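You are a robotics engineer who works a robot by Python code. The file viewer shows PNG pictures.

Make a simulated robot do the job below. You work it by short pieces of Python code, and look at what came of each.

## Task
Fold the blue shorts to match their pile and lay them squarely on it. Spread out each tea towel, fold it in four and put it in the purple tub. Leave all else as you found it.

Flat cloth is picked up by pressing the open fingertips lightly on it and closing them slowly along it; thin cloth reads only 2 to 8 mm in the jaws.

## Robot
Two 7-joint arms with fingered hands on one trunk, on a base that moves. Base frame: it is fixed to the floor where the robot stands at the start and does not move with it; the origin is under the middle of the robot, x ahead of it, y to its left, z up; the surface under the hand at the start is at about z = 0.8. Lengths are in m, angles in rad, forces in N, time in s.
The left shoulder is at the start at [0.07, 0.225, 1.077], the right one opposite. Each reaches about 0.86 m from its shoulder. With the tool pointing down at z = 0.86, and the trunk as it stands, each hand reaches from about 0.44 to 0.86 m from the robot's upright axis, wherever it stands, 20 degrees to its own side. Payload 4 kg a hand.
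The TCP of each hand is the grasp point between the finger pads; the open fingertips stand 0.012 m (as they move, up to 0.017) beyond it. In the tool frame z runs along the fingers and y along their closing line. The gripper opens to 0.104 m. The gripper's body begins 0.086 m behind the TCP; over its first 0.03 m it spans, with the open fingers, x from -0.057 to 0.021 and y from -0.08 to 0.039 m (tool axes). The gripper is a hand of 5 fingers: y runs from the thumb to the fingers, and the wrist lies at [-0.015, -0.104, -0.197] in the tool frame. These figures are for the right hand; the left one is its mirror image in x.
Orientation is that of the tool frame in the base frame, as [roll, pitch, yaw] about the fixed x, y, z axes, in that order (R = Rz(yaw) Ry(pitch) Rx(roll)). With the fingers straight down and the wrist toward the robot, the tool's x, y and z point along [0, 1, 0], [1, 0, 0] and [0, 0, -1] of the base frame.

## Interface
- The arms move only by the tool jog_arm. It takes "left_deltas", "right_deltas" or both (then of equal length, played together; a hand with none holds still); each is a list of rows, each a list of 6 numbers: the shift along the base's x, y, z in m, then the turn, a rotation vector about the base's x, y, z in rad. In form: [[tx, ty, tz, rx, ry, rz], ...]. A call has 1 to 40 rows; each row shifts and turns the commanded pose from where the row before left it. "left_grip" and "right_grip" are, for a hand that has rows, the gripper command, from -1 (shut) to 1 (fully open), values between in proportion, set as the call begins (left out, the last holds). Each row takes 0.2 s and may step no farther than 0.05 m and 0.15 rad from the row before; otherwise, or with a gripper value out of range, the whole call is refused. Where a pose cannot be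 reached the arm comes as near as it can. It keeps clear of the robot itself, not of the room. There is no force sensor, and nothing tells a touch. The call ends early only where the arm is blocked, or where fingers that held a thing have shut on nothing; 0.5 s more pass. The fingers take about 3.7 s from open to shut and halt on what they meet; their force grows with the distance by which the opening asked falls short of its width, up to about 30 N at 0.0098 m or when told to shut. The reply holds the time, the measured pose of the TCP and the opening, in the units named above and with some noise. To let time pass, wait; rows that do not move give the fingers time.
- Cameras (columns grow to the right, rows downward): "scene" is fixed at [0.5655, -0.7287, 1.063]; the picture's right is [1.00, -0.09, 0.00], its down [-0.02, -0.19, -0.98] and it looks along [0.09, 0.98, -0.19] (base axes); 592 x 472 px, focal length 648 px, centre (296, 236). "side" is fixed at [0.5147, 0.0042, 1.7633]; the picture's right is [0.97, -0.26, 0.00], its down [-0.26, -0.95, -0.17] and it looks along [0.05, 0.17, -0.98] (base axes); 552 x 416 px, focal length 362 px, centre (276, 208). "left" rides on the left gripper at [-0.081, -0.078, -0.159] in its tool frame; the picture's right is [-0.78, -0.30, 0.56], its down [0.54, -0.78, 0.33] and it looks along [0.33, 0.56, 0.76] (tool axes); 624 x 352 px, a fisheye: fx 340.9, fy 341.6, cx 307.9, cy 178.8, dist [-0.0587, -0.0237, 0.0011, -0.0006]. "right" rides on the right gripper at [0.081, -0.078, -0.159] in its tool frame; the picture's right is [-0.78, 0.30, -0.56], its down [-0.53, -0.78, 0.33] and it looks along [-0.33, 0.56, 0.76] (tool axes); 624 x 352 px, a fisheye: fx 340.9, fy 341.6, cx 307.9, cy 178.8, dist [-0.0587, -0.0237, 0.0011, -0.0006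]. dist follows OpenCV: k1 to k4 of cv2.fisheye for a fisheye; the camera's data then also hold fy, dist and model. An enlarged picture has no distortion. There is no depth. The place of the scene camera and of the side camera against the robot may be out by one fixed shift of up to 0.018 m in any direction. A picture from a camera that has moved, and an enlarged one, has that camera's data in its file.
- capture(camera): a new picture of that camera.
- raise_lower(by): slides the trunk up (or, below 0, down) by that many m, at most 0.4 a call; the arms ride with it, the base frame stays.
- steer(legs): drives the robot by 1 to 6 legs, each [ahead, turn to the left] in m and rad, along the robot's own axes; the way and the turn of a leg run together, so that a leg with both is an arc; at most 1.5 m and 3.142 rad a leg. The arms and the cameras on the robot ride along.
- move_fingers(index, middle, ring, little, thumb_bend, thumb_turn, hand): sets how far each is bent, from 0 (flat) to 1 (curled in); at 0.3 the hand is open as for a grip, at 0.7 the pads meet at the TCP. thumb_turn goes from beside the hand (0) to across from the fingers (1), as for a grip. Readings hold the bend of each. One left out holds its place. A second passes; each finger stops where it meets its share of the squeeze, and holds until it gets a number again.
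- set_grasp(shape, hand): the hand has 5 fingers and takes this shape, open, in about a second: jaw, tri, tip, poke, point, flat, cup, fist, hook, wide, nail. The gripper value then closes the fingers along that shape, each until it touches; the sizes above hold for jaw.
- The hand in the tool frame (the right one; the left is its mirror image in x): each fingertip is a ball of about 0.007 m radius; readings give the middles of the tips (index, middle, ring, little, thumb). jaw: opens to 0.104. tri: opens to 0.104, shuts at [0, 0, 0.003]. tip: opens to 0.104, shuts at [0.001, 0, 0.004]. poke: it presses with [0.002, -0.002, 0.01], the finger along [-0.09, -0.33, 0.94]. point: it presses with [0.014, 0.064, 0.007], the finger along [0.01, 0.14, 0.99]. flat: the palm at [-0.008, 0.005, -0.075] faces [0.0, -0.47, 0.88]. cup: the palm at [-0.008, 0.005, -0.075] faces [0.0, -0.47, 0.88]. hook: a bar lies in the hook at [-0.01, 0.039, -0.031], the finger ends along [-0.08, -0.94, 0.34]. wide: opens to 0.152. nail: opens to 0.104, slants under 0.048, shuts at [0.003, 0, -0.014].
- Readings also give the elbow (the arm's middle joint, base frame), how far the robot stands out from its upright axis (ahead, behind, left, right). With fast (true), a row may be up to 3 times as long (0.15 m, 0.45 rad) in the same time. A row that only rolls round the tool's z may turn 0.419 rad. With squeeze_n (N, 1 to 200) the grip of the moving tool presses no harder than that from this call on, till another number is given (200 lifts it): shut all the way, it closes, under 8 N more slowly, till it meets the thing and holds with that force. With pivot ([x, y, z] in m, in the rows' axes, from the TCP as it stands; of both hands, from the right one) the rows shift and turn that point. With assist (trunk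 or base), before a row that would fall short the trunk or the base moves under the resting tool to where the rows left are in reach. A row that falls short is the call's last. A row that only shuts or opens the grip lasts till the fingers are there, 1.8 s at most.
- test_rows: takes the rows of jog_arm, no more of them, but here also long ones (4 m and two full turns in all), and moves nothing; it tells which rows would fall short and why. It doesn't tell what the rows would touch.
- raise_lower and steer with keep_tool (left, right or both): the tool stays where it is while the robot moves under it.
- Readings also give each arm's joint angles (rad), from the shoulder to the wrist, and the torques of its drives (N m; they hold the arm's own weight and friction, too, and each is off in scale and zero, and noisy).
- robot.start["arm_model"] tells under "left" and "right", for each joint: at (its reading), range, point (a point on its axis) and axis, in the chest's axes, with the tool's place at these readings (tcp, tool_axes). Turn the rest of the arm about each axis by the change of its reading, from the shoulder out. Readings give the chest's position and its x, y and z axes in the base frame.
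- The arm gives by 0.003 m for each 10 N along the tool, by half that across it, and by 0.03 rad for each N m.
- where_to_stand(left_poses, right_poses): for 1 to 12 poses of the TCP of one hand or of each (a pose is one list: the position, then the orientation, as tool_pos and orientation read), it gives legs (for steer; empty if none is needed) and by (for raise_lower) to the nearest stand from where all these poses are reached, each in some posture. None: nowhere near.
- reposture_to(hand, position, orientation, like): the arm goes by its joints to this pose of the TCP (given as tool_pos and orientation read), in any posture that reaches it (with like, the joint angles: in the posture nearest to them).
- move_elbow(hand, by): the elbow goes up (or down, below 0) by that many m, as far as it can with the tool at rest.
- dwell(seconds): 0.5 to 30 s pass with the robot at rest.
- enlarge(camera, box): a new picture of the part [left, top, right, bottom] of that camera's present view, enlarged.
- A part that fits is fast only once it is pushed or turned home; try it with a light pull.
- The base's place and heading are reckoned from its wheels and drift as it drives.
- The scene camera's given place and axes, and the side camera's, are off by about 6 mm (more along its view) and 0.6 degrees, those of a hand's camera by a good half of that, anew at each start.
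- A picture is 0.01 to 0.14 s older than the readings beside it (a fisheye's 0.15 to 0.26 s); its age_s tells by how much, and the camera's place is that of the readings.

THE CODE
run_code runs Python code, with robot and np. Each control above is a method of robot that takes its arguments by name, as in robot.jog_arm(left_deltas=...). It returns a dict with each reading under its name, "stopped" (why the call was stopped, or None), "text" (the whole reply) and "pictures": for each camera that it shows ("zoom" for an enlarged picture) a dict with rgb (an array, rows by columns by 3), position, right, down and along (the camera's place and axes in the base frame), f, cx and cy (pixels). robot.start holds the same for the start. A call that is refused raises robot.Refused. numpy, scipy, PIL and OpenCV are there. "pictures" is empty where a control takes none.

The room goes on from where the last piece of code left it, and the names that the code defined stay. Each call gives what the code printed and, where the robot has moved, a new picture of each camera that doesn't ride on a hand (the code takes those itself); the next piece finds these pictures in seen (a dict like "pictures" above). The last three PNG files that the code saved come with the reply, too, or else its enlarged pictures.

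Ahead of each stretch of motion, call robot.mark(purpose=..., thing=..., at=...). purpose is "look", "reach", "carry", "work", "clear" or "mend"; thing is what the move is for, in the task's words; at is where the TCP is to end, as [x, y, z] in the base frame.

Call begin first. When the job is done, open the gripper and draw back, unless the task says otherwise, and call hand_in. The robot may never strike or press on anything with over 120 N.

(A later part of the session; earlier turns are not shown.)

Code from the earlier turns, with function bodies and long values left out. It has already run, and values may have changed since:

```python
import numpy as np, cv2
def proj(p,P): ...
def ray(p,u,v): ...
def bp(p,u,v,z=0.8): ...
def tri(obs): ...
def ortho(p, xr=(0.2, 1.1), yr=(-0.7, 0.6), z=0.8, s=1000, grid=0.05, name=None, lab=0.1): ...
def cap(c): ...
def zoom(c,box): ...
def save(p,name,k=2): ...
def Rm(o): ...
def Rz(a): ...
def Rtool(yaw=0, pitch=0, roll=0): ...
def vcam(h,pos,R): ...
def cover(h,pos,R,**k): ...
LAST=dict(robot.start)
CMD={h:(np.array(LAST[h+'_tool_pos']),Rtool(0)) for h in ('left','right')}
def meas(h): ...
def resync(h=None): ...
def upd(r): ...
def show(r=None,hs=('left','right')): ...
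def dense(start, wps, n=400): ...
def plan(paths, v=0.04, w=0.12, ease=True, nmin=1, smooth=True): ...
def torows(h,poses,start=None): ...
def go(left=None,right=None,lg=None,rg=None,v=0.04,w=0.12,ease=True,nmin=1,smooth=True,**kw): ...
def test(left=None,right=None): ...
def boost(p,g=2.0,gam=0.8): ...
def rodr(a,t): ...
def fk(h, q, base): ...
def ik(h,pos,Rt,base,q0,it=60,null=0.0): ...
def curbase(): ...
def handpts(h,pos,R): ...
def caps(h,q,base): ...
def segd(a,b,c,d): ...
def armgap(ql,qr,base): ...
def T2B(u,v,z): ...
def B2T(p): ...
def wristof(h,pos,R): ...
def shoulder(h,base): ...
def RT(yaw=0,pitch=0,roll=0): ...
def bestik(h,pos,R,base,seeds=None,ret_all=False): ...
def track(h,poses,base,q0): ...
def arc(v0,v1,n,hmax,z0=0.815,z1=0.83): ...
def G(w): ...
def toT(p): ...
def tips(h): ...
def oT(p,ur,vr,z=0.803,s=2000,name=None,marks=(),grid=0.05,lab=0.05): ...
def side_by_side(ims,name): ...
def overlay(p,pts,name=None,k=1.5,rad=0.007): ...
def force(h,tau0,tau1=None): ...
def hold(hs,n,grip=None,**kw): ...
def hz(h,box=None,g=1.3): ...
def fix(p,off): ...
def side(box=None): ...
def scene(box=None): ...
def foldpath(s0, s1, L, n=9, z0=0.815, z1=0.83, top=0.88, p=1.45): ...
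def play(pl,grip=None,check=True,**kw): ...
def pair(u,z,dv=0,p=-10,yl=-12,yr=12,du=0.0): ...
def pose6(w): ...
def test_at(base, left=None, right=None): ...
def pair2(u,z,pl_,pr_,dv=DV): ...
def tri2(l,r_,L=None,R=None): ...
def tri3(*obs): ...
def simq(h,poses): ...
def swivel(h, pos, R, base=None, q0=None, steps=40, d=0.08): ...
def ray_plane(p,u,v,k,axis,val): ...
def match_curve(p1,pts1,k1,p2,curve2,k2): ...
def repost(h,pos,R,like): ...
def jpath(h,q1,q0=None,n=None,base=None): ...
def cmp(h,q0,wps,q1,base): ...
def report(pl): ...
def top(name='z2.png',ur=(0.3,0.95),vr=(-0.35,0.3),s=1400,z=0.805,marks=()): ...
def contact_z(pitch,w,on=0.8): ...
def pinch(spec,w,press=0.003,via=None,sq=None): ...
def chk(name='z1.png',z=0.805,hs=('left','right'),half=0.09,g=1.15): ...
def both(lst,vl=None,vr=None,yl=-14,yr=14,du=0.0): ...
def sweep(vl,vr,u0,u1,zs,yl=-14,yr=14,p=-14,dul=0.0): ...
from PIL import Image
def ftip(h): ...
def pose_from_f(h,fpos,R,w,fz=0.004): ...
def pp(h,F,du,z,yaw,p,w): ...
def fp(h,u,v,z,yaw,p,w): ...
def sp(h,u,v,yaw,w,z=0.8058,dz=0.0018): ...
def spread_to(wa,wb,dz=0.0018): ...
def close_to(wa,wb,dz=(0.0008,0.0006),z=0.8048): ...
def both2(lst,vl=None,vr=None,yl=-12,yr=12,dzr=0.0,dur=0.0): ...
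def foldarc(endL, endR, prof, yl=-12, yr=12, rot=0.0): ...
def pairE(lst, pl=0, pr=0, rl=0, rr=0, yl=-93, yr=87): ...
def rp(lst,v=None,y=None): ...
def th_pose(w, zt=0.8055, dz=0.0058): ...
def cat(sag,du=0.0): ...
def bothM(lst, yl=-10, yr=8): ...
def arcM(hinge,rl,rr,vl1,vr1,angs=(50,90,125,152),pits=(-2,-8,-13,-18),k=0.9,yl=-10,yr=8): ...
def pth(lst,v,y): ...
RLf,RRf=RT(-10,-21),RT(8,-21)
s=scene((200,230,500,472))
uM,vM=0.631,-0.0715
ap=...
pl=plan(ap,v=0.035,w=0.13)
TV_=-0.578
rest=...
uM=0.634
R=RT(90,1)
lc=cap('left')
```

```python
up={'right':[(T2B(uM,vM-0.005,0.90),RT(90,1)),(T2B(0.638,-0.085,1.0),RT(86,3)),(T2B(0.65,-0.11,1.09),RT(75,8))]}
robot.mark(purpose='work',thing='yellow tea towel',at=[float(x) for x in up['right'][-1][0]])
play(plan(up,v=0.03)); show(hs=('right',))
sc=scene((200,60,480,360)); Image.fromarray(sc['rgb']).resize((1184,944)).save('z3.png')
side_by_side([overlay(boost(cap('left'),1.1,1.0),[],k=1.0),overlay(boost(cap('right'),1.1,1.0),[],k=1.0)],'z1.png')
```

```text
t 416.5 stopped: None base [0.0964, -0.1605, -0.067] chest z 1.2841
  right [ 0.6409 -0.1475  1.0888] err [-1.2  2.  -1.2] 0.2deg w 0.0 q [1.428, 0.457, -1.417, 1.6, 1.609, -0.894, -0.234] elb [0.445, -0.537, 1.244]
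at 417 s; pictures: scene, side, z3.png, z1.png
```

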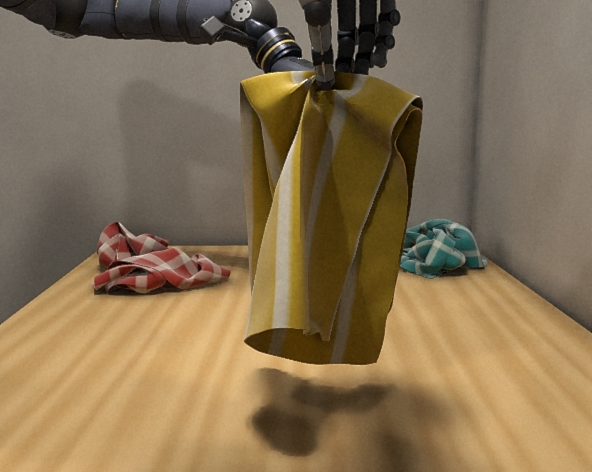

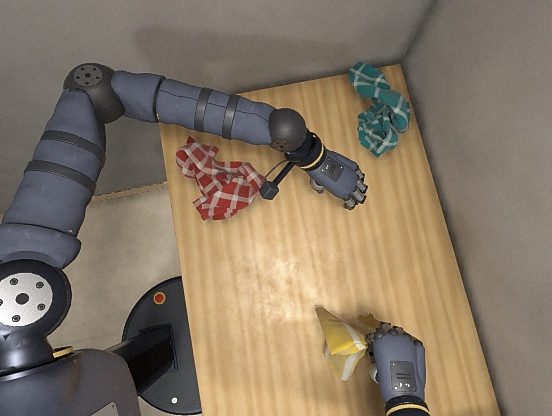

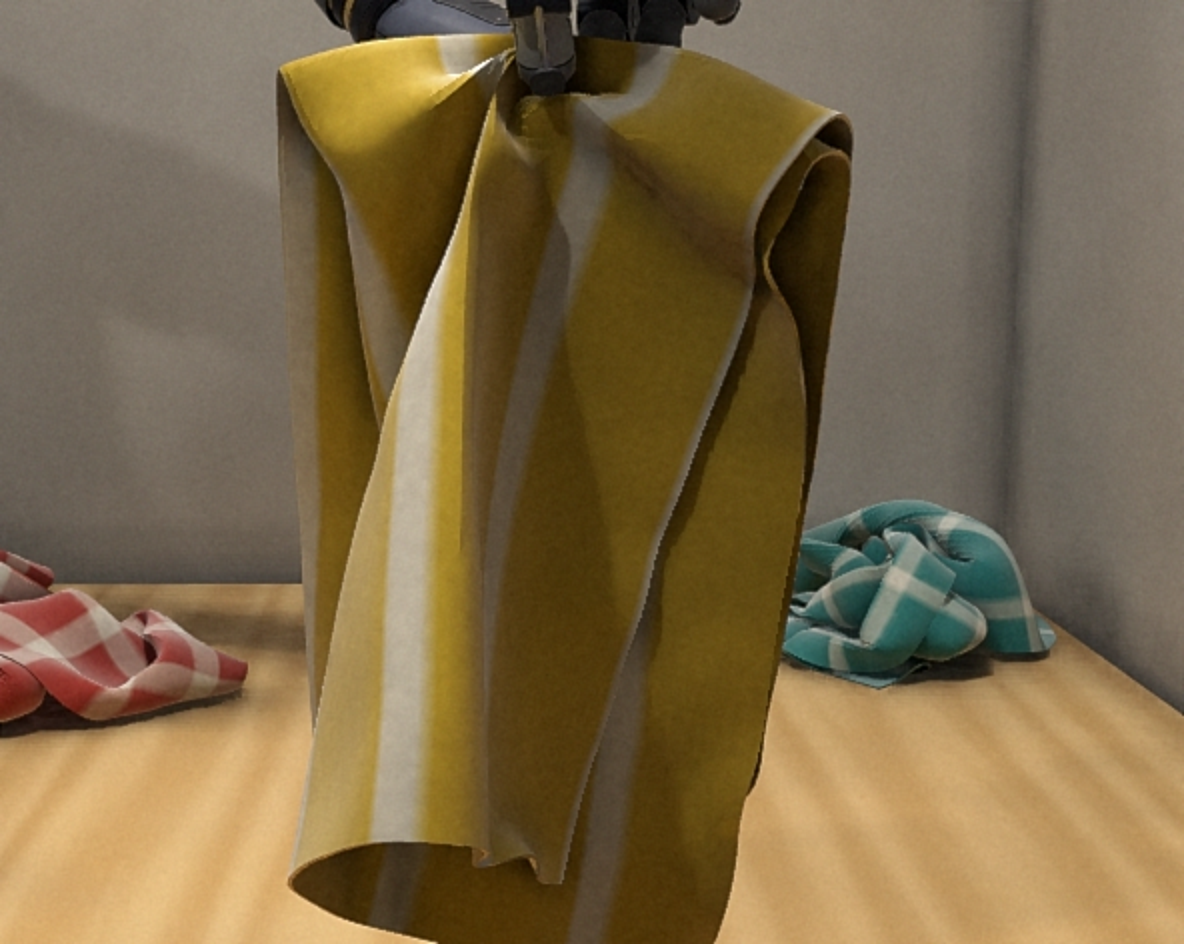

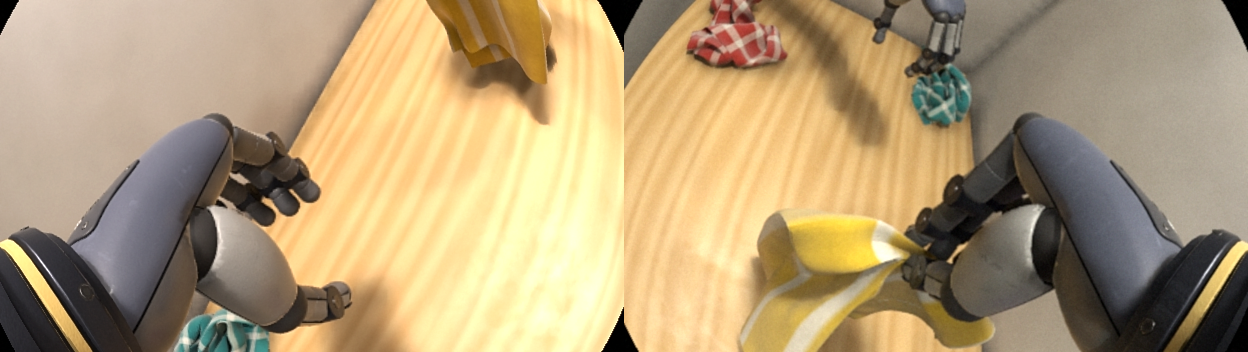

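```python
lz=zoom('left',(400,0,600,130)); rz=zoom('right',(90,150,400,352)); sd=side((290,280,410,400))
side_by_side([overlay(boost(lz,1.2,0.9),[],k=1.0),overlay(boost(rz,1.1,0.9),[],k=1.0)],'z1.png')
overlay(sd,[],'z2.png',k=1.6)
sc=scene((200,200,480,420)); Image.fromarray(boost(sc,1.3,0.85)['rgb']).resize((1184,944)).save('z3.png')
```

```text
at 417 s; pictures: z1.png, z2.png, z3.png
```

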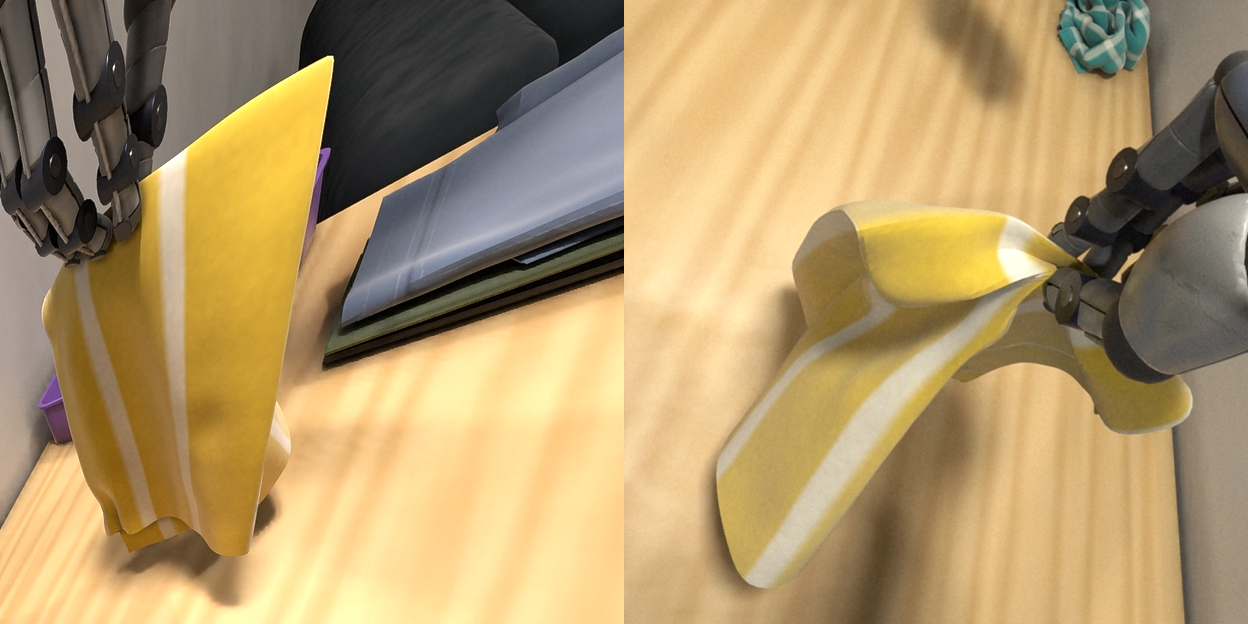

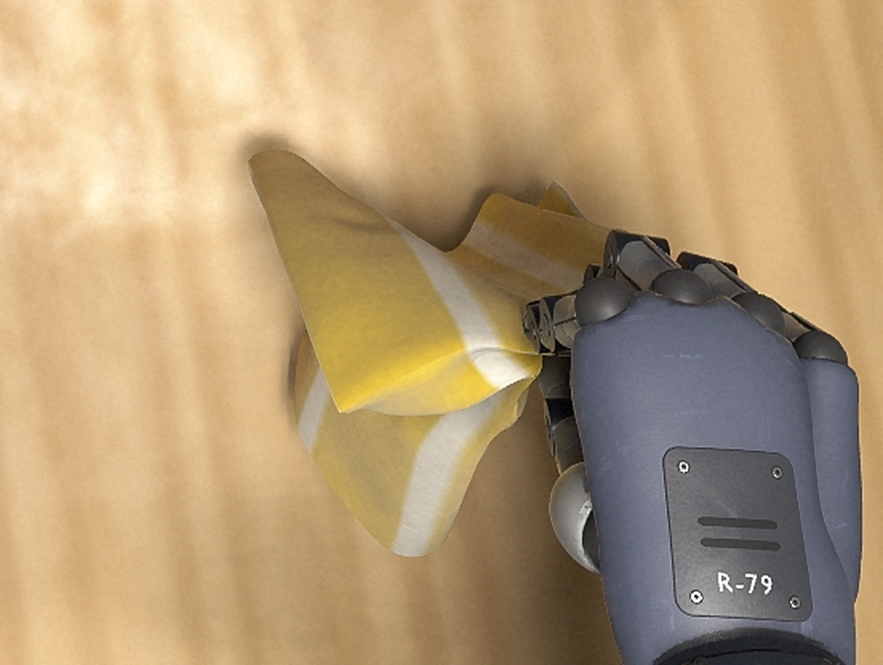

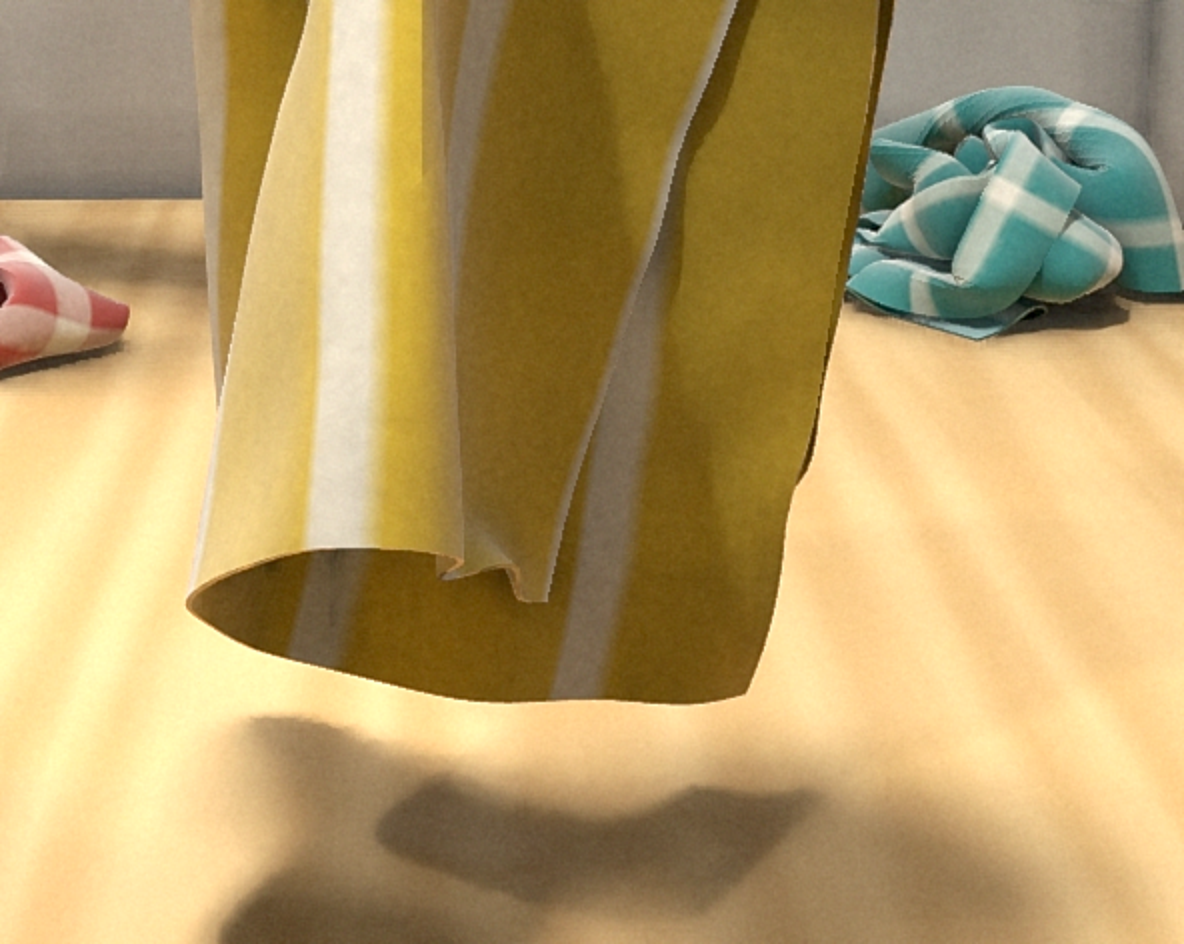

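```python
print(ray_plane(sc,600,703,2,1,-0.11), ray_plane(sc,520,585,2,1,-0.15))
def line(p0,hd,lst): 
    d=np.array([np.cos(np.radians(hd)),np.sin(np.radians(hd))]); return [(T2B(*(np.array(p0)+s*d),z),RT(y,p,ro)) for s,z,y,p,ro in lst]
for p0,hd in [((0.54,-0.06),-45),((0.52,-0.09),-38)]:
    t1=[(T2B(0.60,-0.10,1.09),RT(25,10))]+line(p0,hd,[(0,1.055,-32,8,4)])
    t2=line(p0,hd,[(0.04,1.035,-35,5,5),(0.09,1.015,-38,2,5),(0.16,0.955,-42,-5,5),(0.235,0.88,-46,-12,5),(0.30,0.835,-52,-16,6)])
    e=B2T(t2[-1][0]); print(e)
    t3=[(T2B(0.765,-0.34,0.875),RT(-72,-15,14)),(T2B(0.77,-0.41,0.908),RT(-80,-12,18)),(T2B(0.77,-0.50,0.87),RT(-84,-10,20)),(T2B(0.77,-0.60,0.84),RT(-86,-10,20)),(T2B(0.77,-0.69,0.83),RT(-86,-5,20))]
    for part in (t1,t1+t2,t1+t2+t3): 
        pl=plan({'right':part},v=0.03); report(pl)
    qs,_=track('right',plan({'right':t1+t2},v=0.03)['right'],curbase(),LAST['right_joint angles']); print('gap',min(armgap(np.array(LAST['left_joint angles']),q,curbase()) for q in qs))
```

```text
[ 0.66454005 -0.11        0.82251286] [ 0.64331495 -0.15        0.86532431]
[ 0.75213203 -0.27213203  0.835     ]
right 17 rows; ikerr 0.0001 elbow end [ 0.5  -0.31  1.28] minz 1.22 max v -0.31 wrist minz 1.23 q end [ 1.55 -0.15 -1.71  1.76  0.97 -2.01  2.4 ] margin [1.41 0.25 0.85 0.47 1.32 0.   0.6 ] max step 0.25
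right 30 rows; ikerr 0.0001 elbow end [ 0.48 -0.45  1.17] minz 1.17 max v -0.32 wrist minz 1.05 q end [ 1.21  0.26 -1.69  0.99  0.98 -1.19  1.89] margin [1.42 0.27 0.83 0.47 1.32 0.   0.62] max step 0.25
right 45 rows; ikerr 0.0001 elbow end [ 0.41 -0.58  1.17] minz 1.17 max v -0.31 wrist minz 1.02 q end [ 1.13  0.71 -1.7   0.69  0.93 -0.82  2.07] margin [1.41 0.25 0.79 0.47 1.32 0.   0.59] max step 0.26
gap 0.09067353689735172
[ 0.75640323 -0.27469844  0.835     ]
right 17 rows; ikerr 0.0001 elbow end [ 0.5  -0.33  1.29] minz 1.23 max v -0.33 wrist minz 1.23 q end [ 1.6  -0.09 -1.75  1.91  1.04 -2.01  2.51] margin [1.36 0.31 0.82 0.46 1.32 0.   0.49] max step 0.25
right 30 rows; ikerr 0.0001 elbow end [ 0.48 -0.44  1.17] minz 1.17 max v -0.34 wrist minz 1.05 q end [ 1.24  0.25 -1.76  0.96  1.03 -1.15  1.89] margin [1.37 0.33 0.76 0.44 1.32 0.   0.51] max step 0.25
right 45 rows; ikerr 0.0001 elbow end [ 0.42 -0.58  1.18] minz 1.18 max v -0.33 wrist minz 1.02 q end [ 1.16  0.7  -1.78  0.69  0.97 -0.81  2.09] margin [1.37 0.31 0.73 0.44 1.32 0.   0.49] max step 0.26
gap 0.1207037450488039
at 417 s; pictures: none, as the robot has not moved
```

```python
p0,hd=(0.525,-0.07),-42
t1=[(T2B(0.61,-0.10,1.095),RT(28,16))]+line(p0,hd,[(0,1.072,-32,18,4)])
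t2=line(p0,hd,[(0.04,1.048,-35,15,5),(0.10,1.025,-38,10,5),(0.17,0.965,-41,0,5),(0.24,0.89,-45,-11,5),(0.30,0.838,-50,-16,6)])
pl=plan({'right':t1},v=0.03,w=0.11); report(pl); report(plan({'right':t1+t2},v=0.025))
robot.mark(purpose='carry',thing='yellow tea towel',at=[float(x) for x in T2B(0.77,-0.69,0.83)])
play(pl)
sc=scene((100,60,400,400)); Image.fromarray(sc['rgb']).resize((1184,944)).save('z2.png')
play(plan({'right':t2},v=0.025)); show(hs=('right',))
top('z1.png',ur=(0.45,0.85),vr=(-0.36,0.08),s=2000)
sc=scene((200,280,540,472)); Image.fromarray(sc['rgb']).resize((1184,944)).save('z3.png')
```

```text
right 18 rows; ikerr 0.0001 elbow end [ 0.49 -0.28  1.33] minz 1.21 max v -0.28 wrist minz 1.23 q end [ 1.75 -0.26 -1.86  1.82  1.11 -2.01  2.58] margin [1.22 0.15 0.71 0.42 1.31 0.   0.42] max step 0.25
right 32 rows; ikerr 0.0001 elbow end [ 0.49 -0.44  1.2 ] minz 1.2 max v -0.28 wrist minz 1.05 q end [ 1.33  0.25 -1.94  1.03  1.15 -1.08  1.94] margin [1.22 0.15 0.58 0.41 1.32 0.   0.42] max step 0.37
t 426.4 stopped: None base [0.0964, -0.1605, -0.067] chest z 1.2856
  right [ 0.7284 -0.3144  0.8372] err [-1.6  1.5 -0.8] 0.2deg w 0.0 q [1.253, 0.269, -1.792, 1.028, 1.038, -1.147, 1.906] elb [0.453, -0.478, 1.18]
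at 426 s; pictures: scene, side, z2.png, z1.png, z3.png
```

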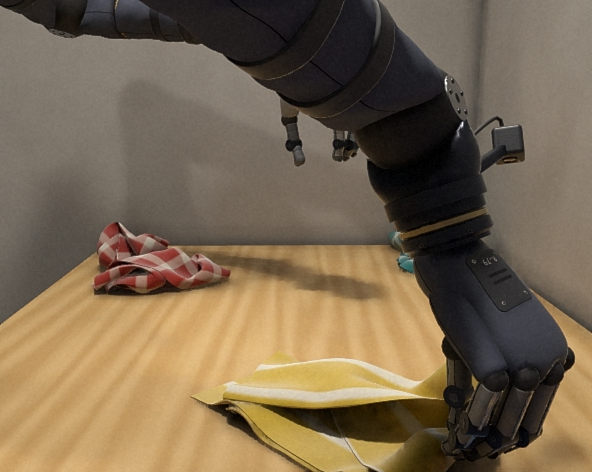

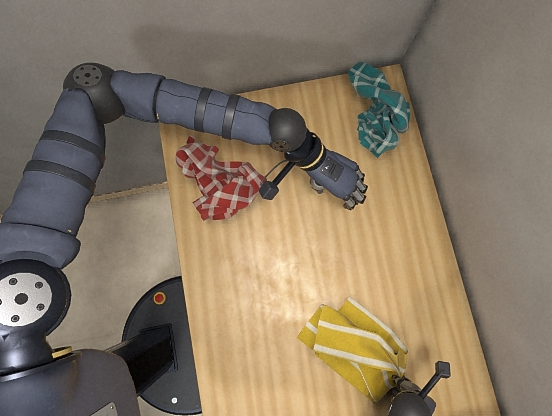

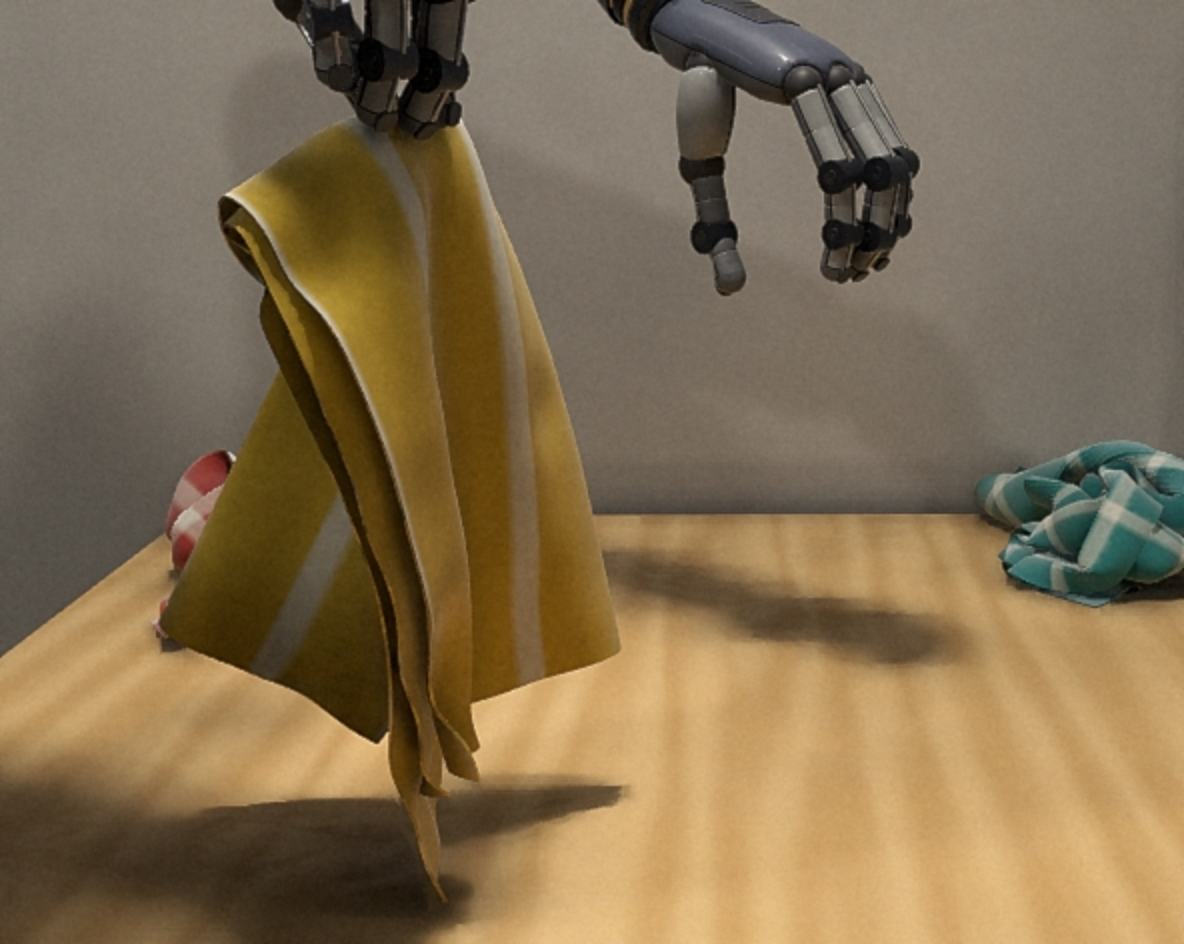

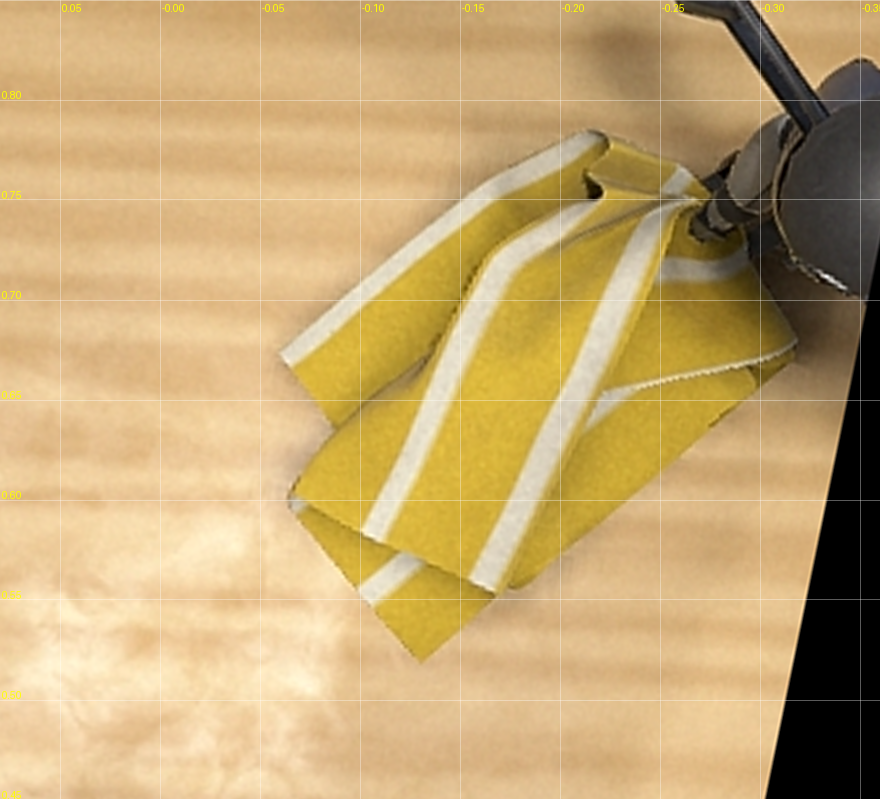

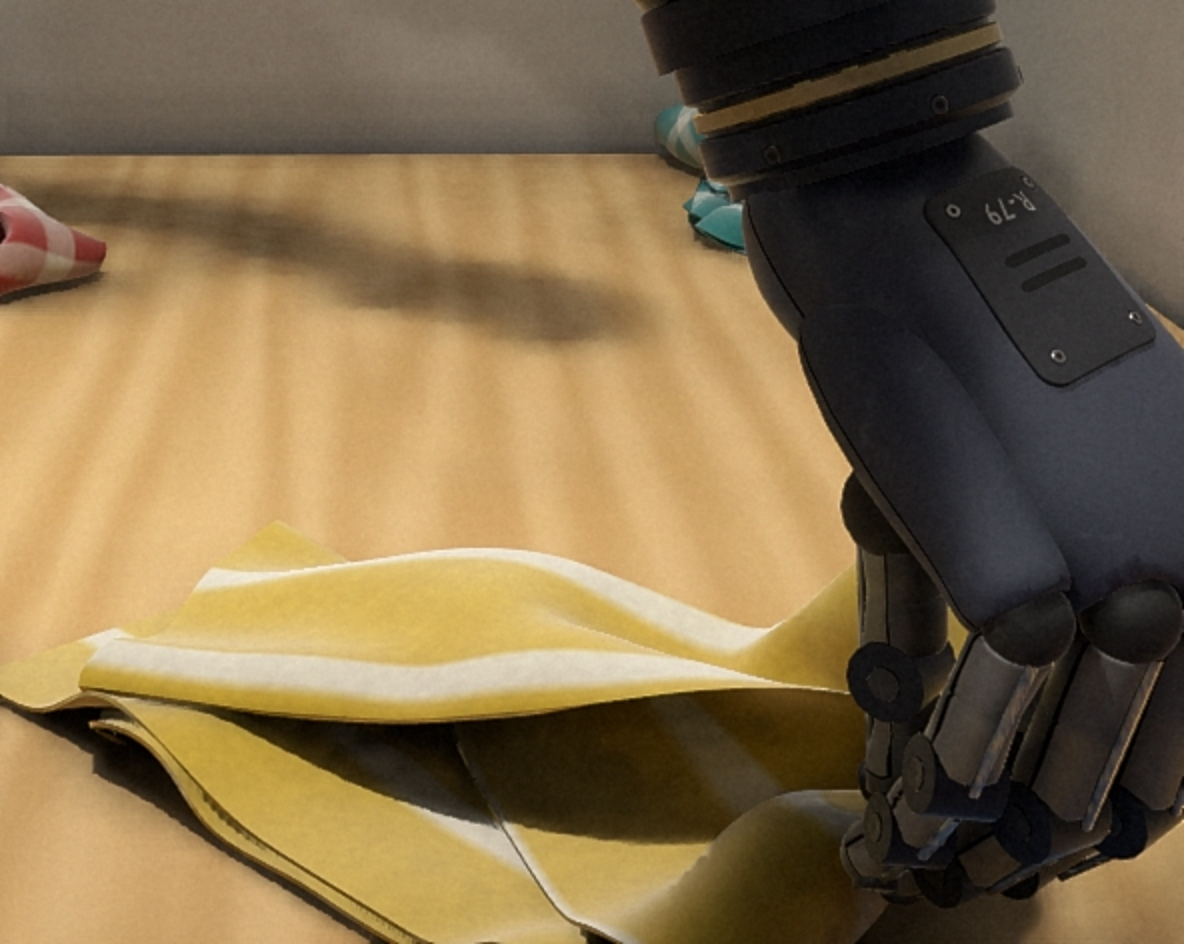

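```python
a=side((280,300,380,400)); oT(a,(0.48,0.64),(-0.22,-0.03),s=4500,z=0.803,name='z1.png',grid=0.01,lab=0.02)
sc=scene((170,360,290,450)); overlay(sc,[],'z2.png',k=1.5)
rpark=[(T2B(0.75,-0.275,0.885),RT(-48,-12,6)),(T2B(0.72,-0.36,0.98),RT(-25,5,12)),(T2B(0.70,-0.40,1.03),RT(-10,10,20))]
for y in (39,25,10):
    lp=[(T2B(0.62,0.05,0.95),RT(-10,5)),(T2B(0.56,-0.09,0.88),RT(y-10,3)),(T2B(0.545,-0.133,0.845),RT(y,2))]
    report(plan({'left':lp,'right':rpark}))
```

```text
left 14 rows; ikerr 0.0003 elbow end [0.36 0.1  1.01] minz 1.01 max v 0.38 wrist minz 1.04 q end [ 0.56  0.16 -1.26  1.71 -0.08 -1.94  1.81] margin [1.71 0.56 1.3  0.41 1.39 0.07 1.19] max step 0.4
right 14 rows; ikerr 0.0002 elbow end [ 0.34 -0.66  1.29] minz 1.18 max v -0.45 wrist minz 1.06 q end [ 1.61  1.09 -1.93  1.93  0.63 -0.68  1.63] margin [1.35 0.67 0.63 0.58 1.83 0.78 1.04] max step 0.15
span [0.321 0.461] gap 0.125
left 13 rows; ikerr 0.0003 elbow end [0.36 0.13 1.02] minz 1.02 max v 0.38 wrist minz 1.04 q end [ 0.57  0.25 -1.3   1.8  -0.07 -1.8   1.65] margin [1.72 0.65 1.26 0.41 1.37 0.21 1.35] max step 0.38
right 13 rows; ikerr 0.0002 elbow end [ 0.34 -0.66  1.29] minz 1.18 max v -0.45 wrist minz 1.06 q end [ 1.61  1.09 -1.93  1.93  0.63 -0.68  1.63] margin [1.35 0.67 0.63 0.58 1.83 0.78 1.04] max step 0.15
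span [0.321 0.464] gap 0.146
left 13 rows; ikerr 0.0003 elbow end [0.35 0.16 1.02] minz 1.02 max v 0.38 wrist minz 1.04 q end [ 0.58  0.34 -1.32  1.87 -0.03 -1.63  1.47] margin [1.73 0.74 1.24 0.41 1.37 0.38 1.53] max step 0.38
right 13 rows; ikerr 0.0002 elbow end [ 0.34 -0.66  1.29] minz 1.18 max v -0.45 wrist minz 1.06 q end [ 1.61  1.09 -1.93  1.93  0.63 -0.68  1.63] margin [1.35 0.67 0.63 0.58 1.83 0.78 1.04] max step 0.15
span [0.321 0.464] gap 0.17
at 426 s; pictures: z1.png, z2.png
```

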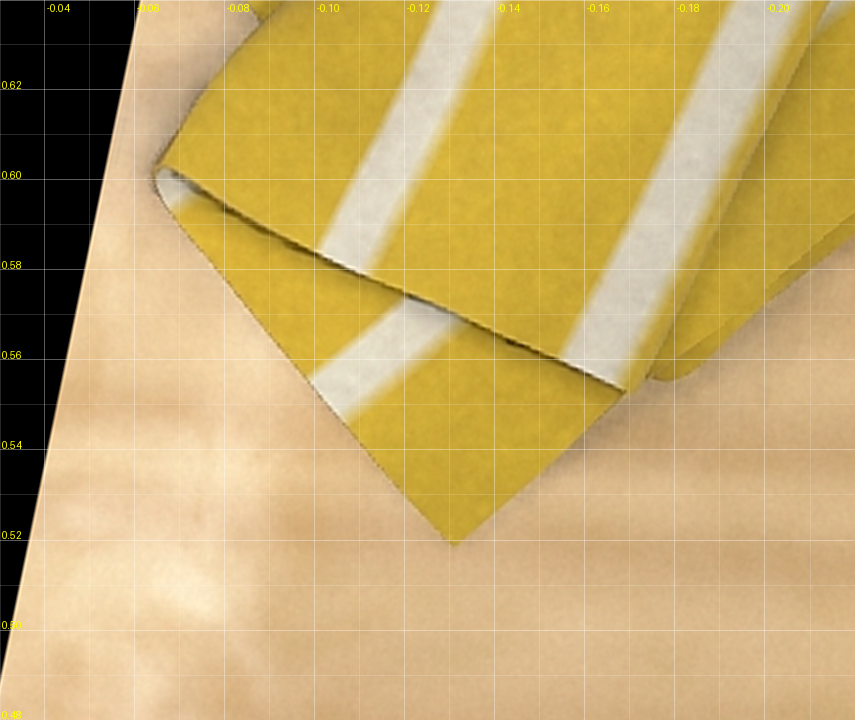

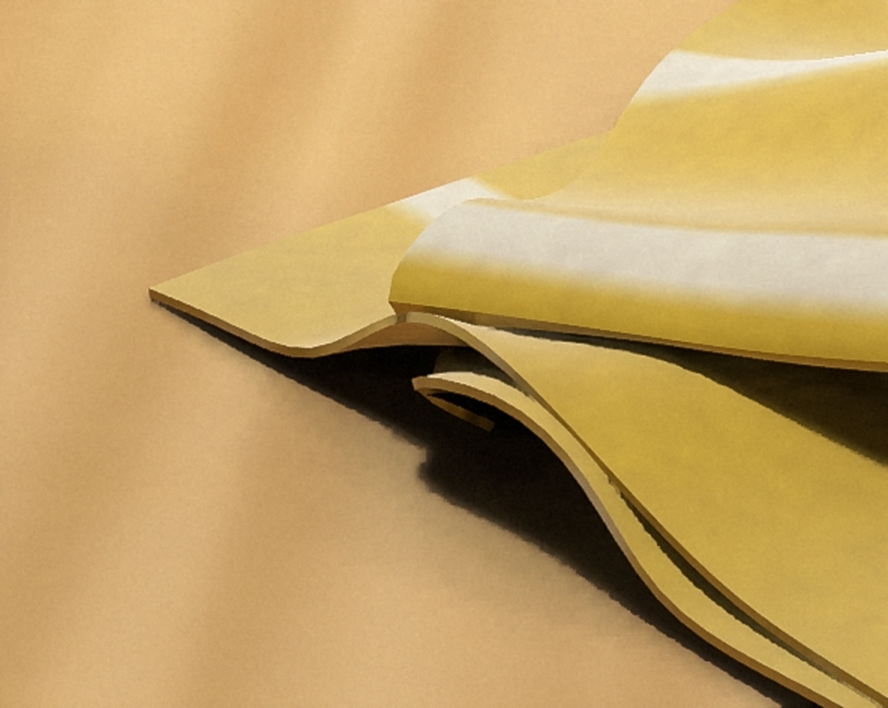

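```python
from PIL import Image
p=cap('side'); Image.fromarray(p['rgb']).resize((1104,832)).save('z0.png')
top('z2.png',ur=(0.25,1.0),vr=(-0.42,0.6),s=1100)
s=cap('scene'); Image.fromarray(s['rgb']).resize((1184,944)).save('z1.png')
```

```text
at 426 s; pictures: z0.png, z2.png, z1.png
```

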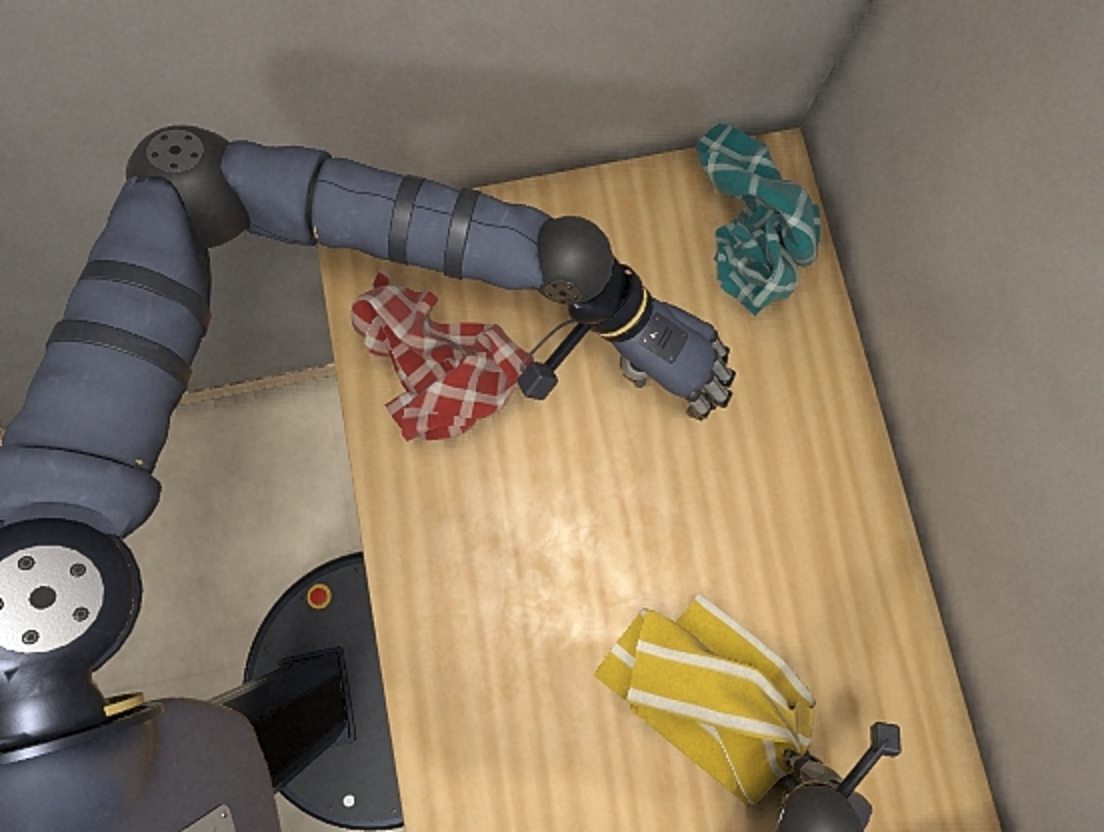

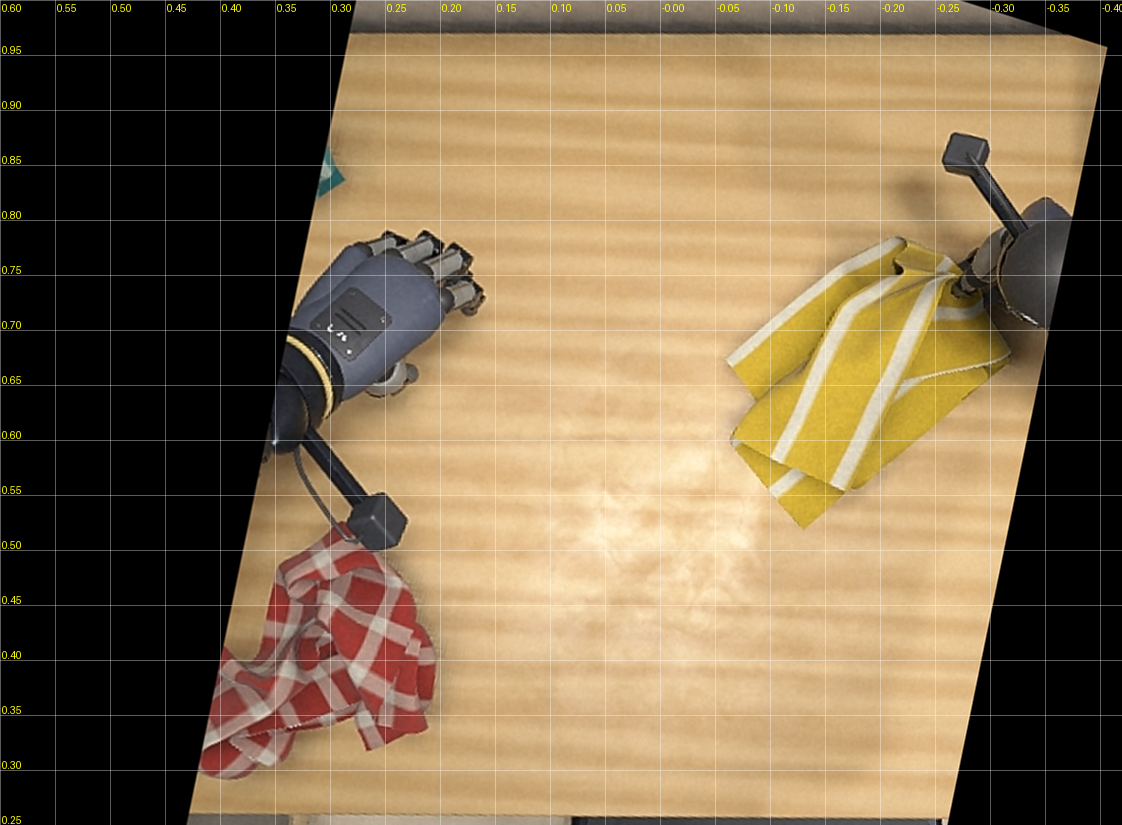

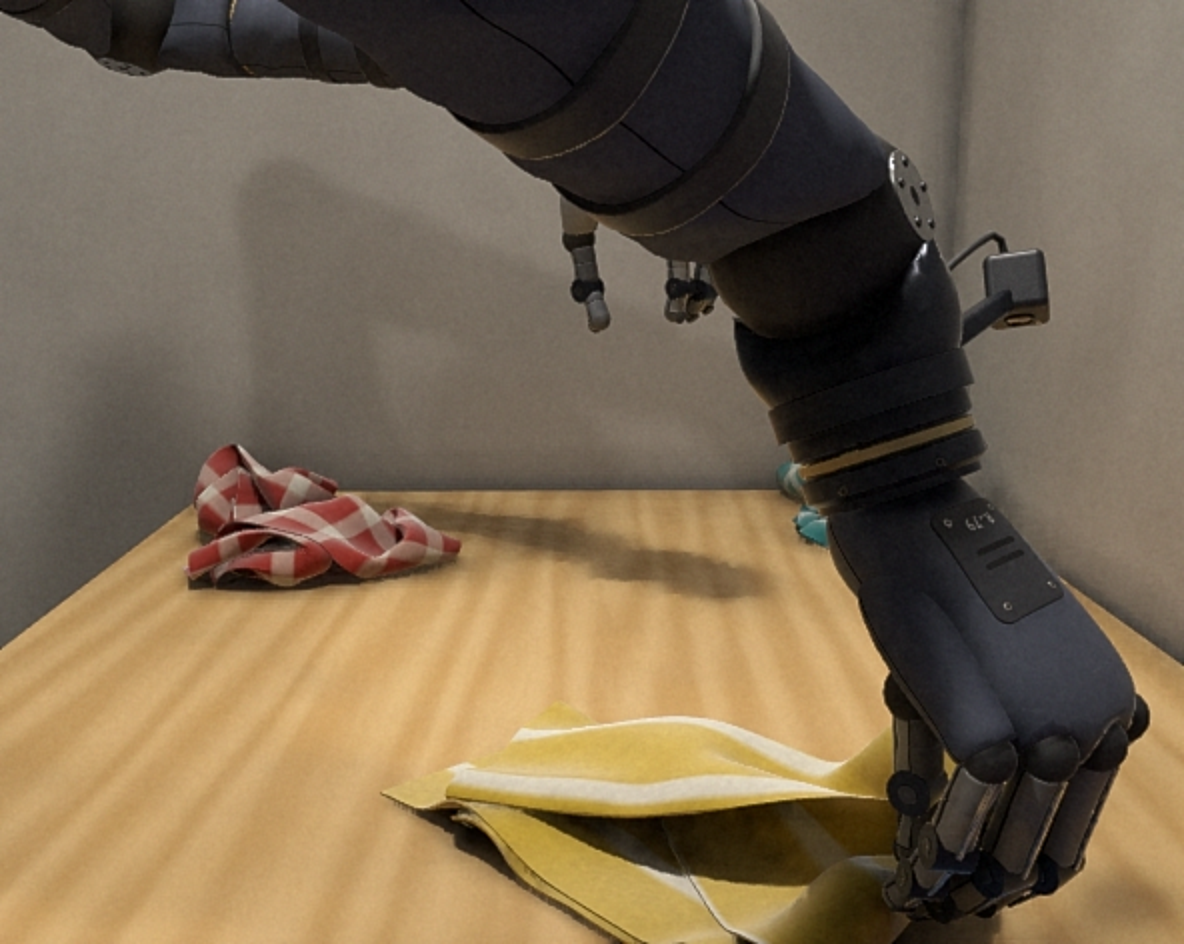

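```python
C=np.array([0.519,-0.131]); dS=np.array([np.cos(np.radians(39)),np.sin(np.radians(39))]); dL=np.array([dS[1],-dS[0]])
f=C+0.039*dS+0.014*dL   # point between index and middle
pre=fp('left',f[0],f[1],0.843,32,1,0.05); print(B2T(pre[0]))
lp=[(T2B(0.62,0.05,0.95),RT(-10,5)),(T2B(0.555,-0.09,0.885),RT(20,3)),pre]
pl=plan({'left':lp,'right':rpark},v=0.04,w=0.13); report(pl)
```

```text
[ 0.53230436 -0.1365333   0.84644091]
left 12 rows; ikerr 0.0003 elbow end [0.35 0.12 1.01] minz 1.01 max v 0.38 wrist minz 1.04 q end [ 0.55  0.2  -1.29  1.78 -0.07 -1.9   1.74] margin [1.7  0.6  1.28 0.4  1.39 0.11 1.26] max step 0.42
right 12 rows; ikerr 0.0002 elbow end [ 0.34 -0.66  1.29] minz 1.18 max v -0.45 wrist minz 1.06 q end [ 1.61  1.09 -1.93  1.93  0.63 -0.68  1.63] margin [1.35 0.67 0.63 0.58 1.83 0.79 1.04] max step 0.17
span [0.323 0.461] gap 0.139
at 426 s; pictures: none, as the robot has not moved
```

```python
robot.mark(purpose='mend',thing='yellow tea towel corner',at=[float(x) for x in pre[0]])
pL=plan({'left':lp},v=0.035,w=0.11)['left']; pR=plan({'right':rpark},v=0.04,w=0.13)['right']
n=max(len(pL),len(pR)+4); pR=[CMD['right']]*4+pR; pR+= [pR[-1]]*(n-len(pR)); pL+=[pL[-1]]*(n-len(pL))
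pl={'left':pL,'right':pR}; report(pl)
r=play(pl,{'right':G(0.055)}); show()
chk('z1.png',hs=('left',),half=0.08); top('z2.png',ur=(0.4,0.9),vr=(-0.38,0.1),s=1600,marks=[B2T(t) for t in tips('left')])
```

```text
left 13 rows; ikerr 0.0003 elbow end [0.35 0.12 1.01] minz 1.01 max v 0.38 wrist minz 1.04 q end [ 0.55  0.2  -1.29  1.78 -0.07 -1.9   1.74] margin [1.7  0.6  1.28 0.4  1.36 0.11 1.26] max step 0.35
right 13 rows; ikerr 0.0001 elbow end [ 0.34 -0.66  1.29] minz 1.18 max v -0.45 wrist minz 1.05 q end [ 1.61  1.09 -1.93  1.93  0.63 -0.68  1.63] margin [1.35 0.67 0.63 0.58 1.82 0.78 1.05] max step 0.17
span [0.331 0.465] gap 0.151
t 430.3 stopped: None base [0.0964, -0.1605, -0.067] chest z 1.2842
  left [ 0.5233 -0.1674  0.8464] err [ 0.3  1.4 -0. ] 0.2deg w 0.0506 q [0.541, 0.202, -1.276, 1.787, -0.082, -1.902, 1.724] elb [0.357, 0.096, 1.007]
  right [ 0.6728 -0.4398  1.0288] err [-1.5  2.2 -1.2] 0.2deg w 0.0548 q [1.621, 1.089, -1.939, 1.937, 0.625, -0.693, 1.637] elb [0.303, -0.684, 1.285]
at 430 s; pictures: scene, side, z1.png, z2.png
```

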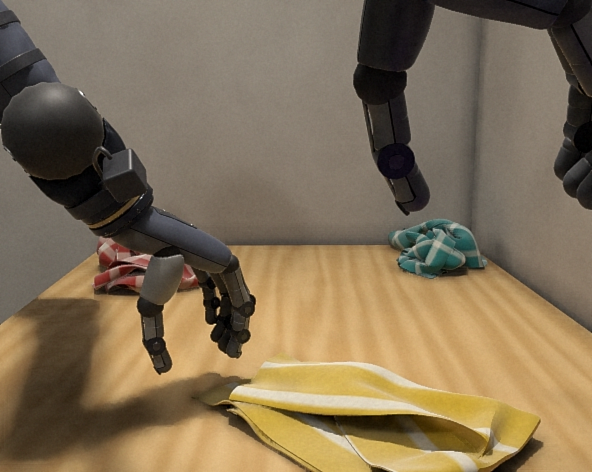

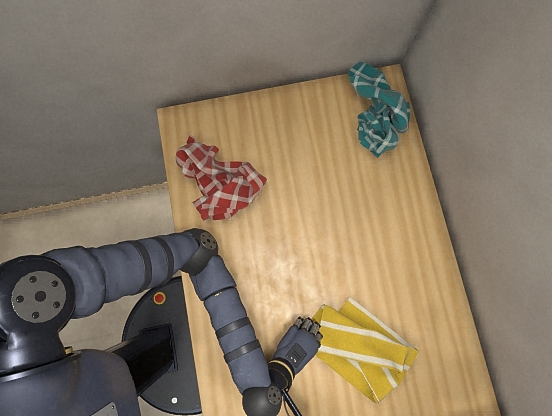

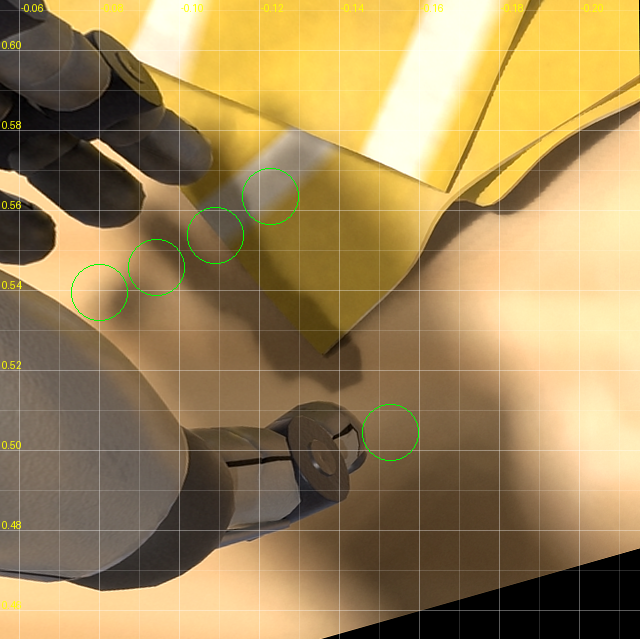

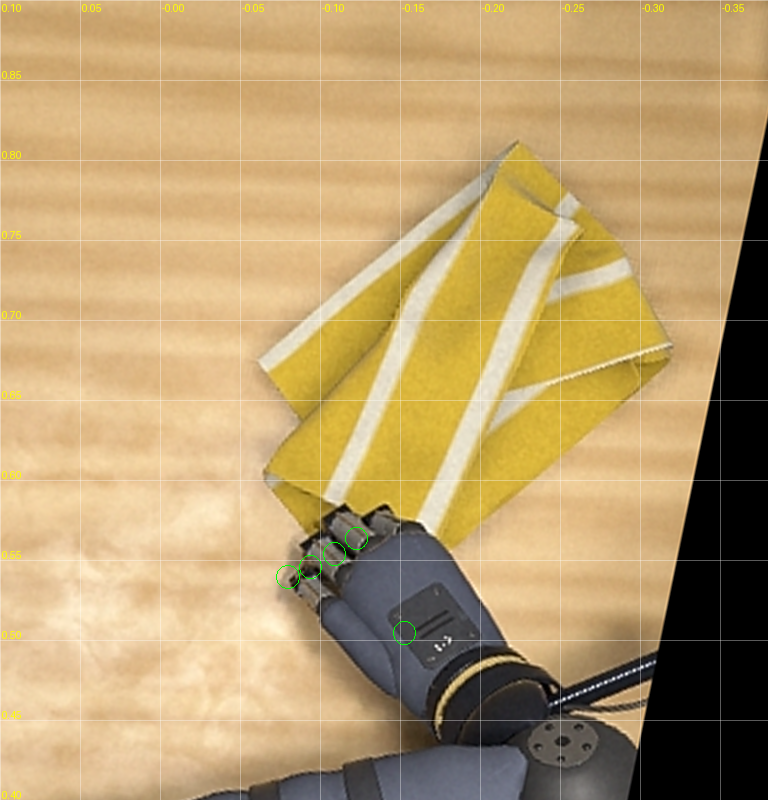

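```python
def epinch(spec,w,inner,via=None,lift=0.0):
    # spec {h:(u,v,z_tcp,yaw,pitch)}: (u,v) is the place of the inner (pressing) jaw; inner {h:'f'|'t'}
    down={};shut={}
    for h,(u,v,z,yaw,p) in spec.items():
        R=RT(yaw,p); s=1 if inner[h]=='f' else -1; sx=(0.0026 if h=='left' else -0.0026) if s>0 else 0
        a=T2B(u,v,0)-R@np.array([sx,s*(w/2+0.007),0]); a[2]=z
        b=T2B(u,v,0)-R@np.array([sx,s*0.009,0]); b[2]=z
        down[h]=(via[h] if via else [])+[(a+[0,0,0.016],R),(a,R)]; shut[h]=[(b,R)]
    play(plan(down,v=0.02),{h:G(w) for h in spec if abs(LAST[h+'_gripper_width']-w)>0.004})
    e={h:round(float(meas(h)[0][2]-CMD[h][0][2])*1000,1) for h in spec}
    play(plan(shut,nmin=max(2,int(round(w/0.028/0.2))),ease=False),{h:-1 for h in spec},check=False)
    for h in spec:
        t=np.array(LAST[h+'_fingertips']); print(h,'give',e[h],round(float(meas(h)[0][2]-CMD[h][0][2])*1000,1),'thumb y',t[4][1],'index y',t[0][1],'middle y',t[1][1],'w',LAST[h+'_gripper_width'])
f=np.array([0.560,-0.1225])
robot.mark(purpose='reach',thing='yellow tea towel corner',at=[float(x) for x in T2B(0.552,-0.127,0.81)])
epinch({'left':(f[0],f[1],0.8097,32,0.5)},0.05,{'left':'f'})
hz('left').save('z1.png'); show(hs=('left',))
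```

```text
left give 2.3 3.2 thumb y -0.0096 index y 0.0008 middle y 0.0022 w 0.0
t 433.7 stopped: None base [0.0964, -0.1605, -0.067] chest z 1.2845
  left [ 0.5449 -0.1631  0.8129] err [ 0.1 -0.1  3.2] 0.3deg w 0.0 q [0.541, 0.211, -1.271, 1.663, -0.07, -1.765, 1.738] elb [0.357, 0.098, 1.007]
at 434 s; pictures: scene, side, z1.png
```

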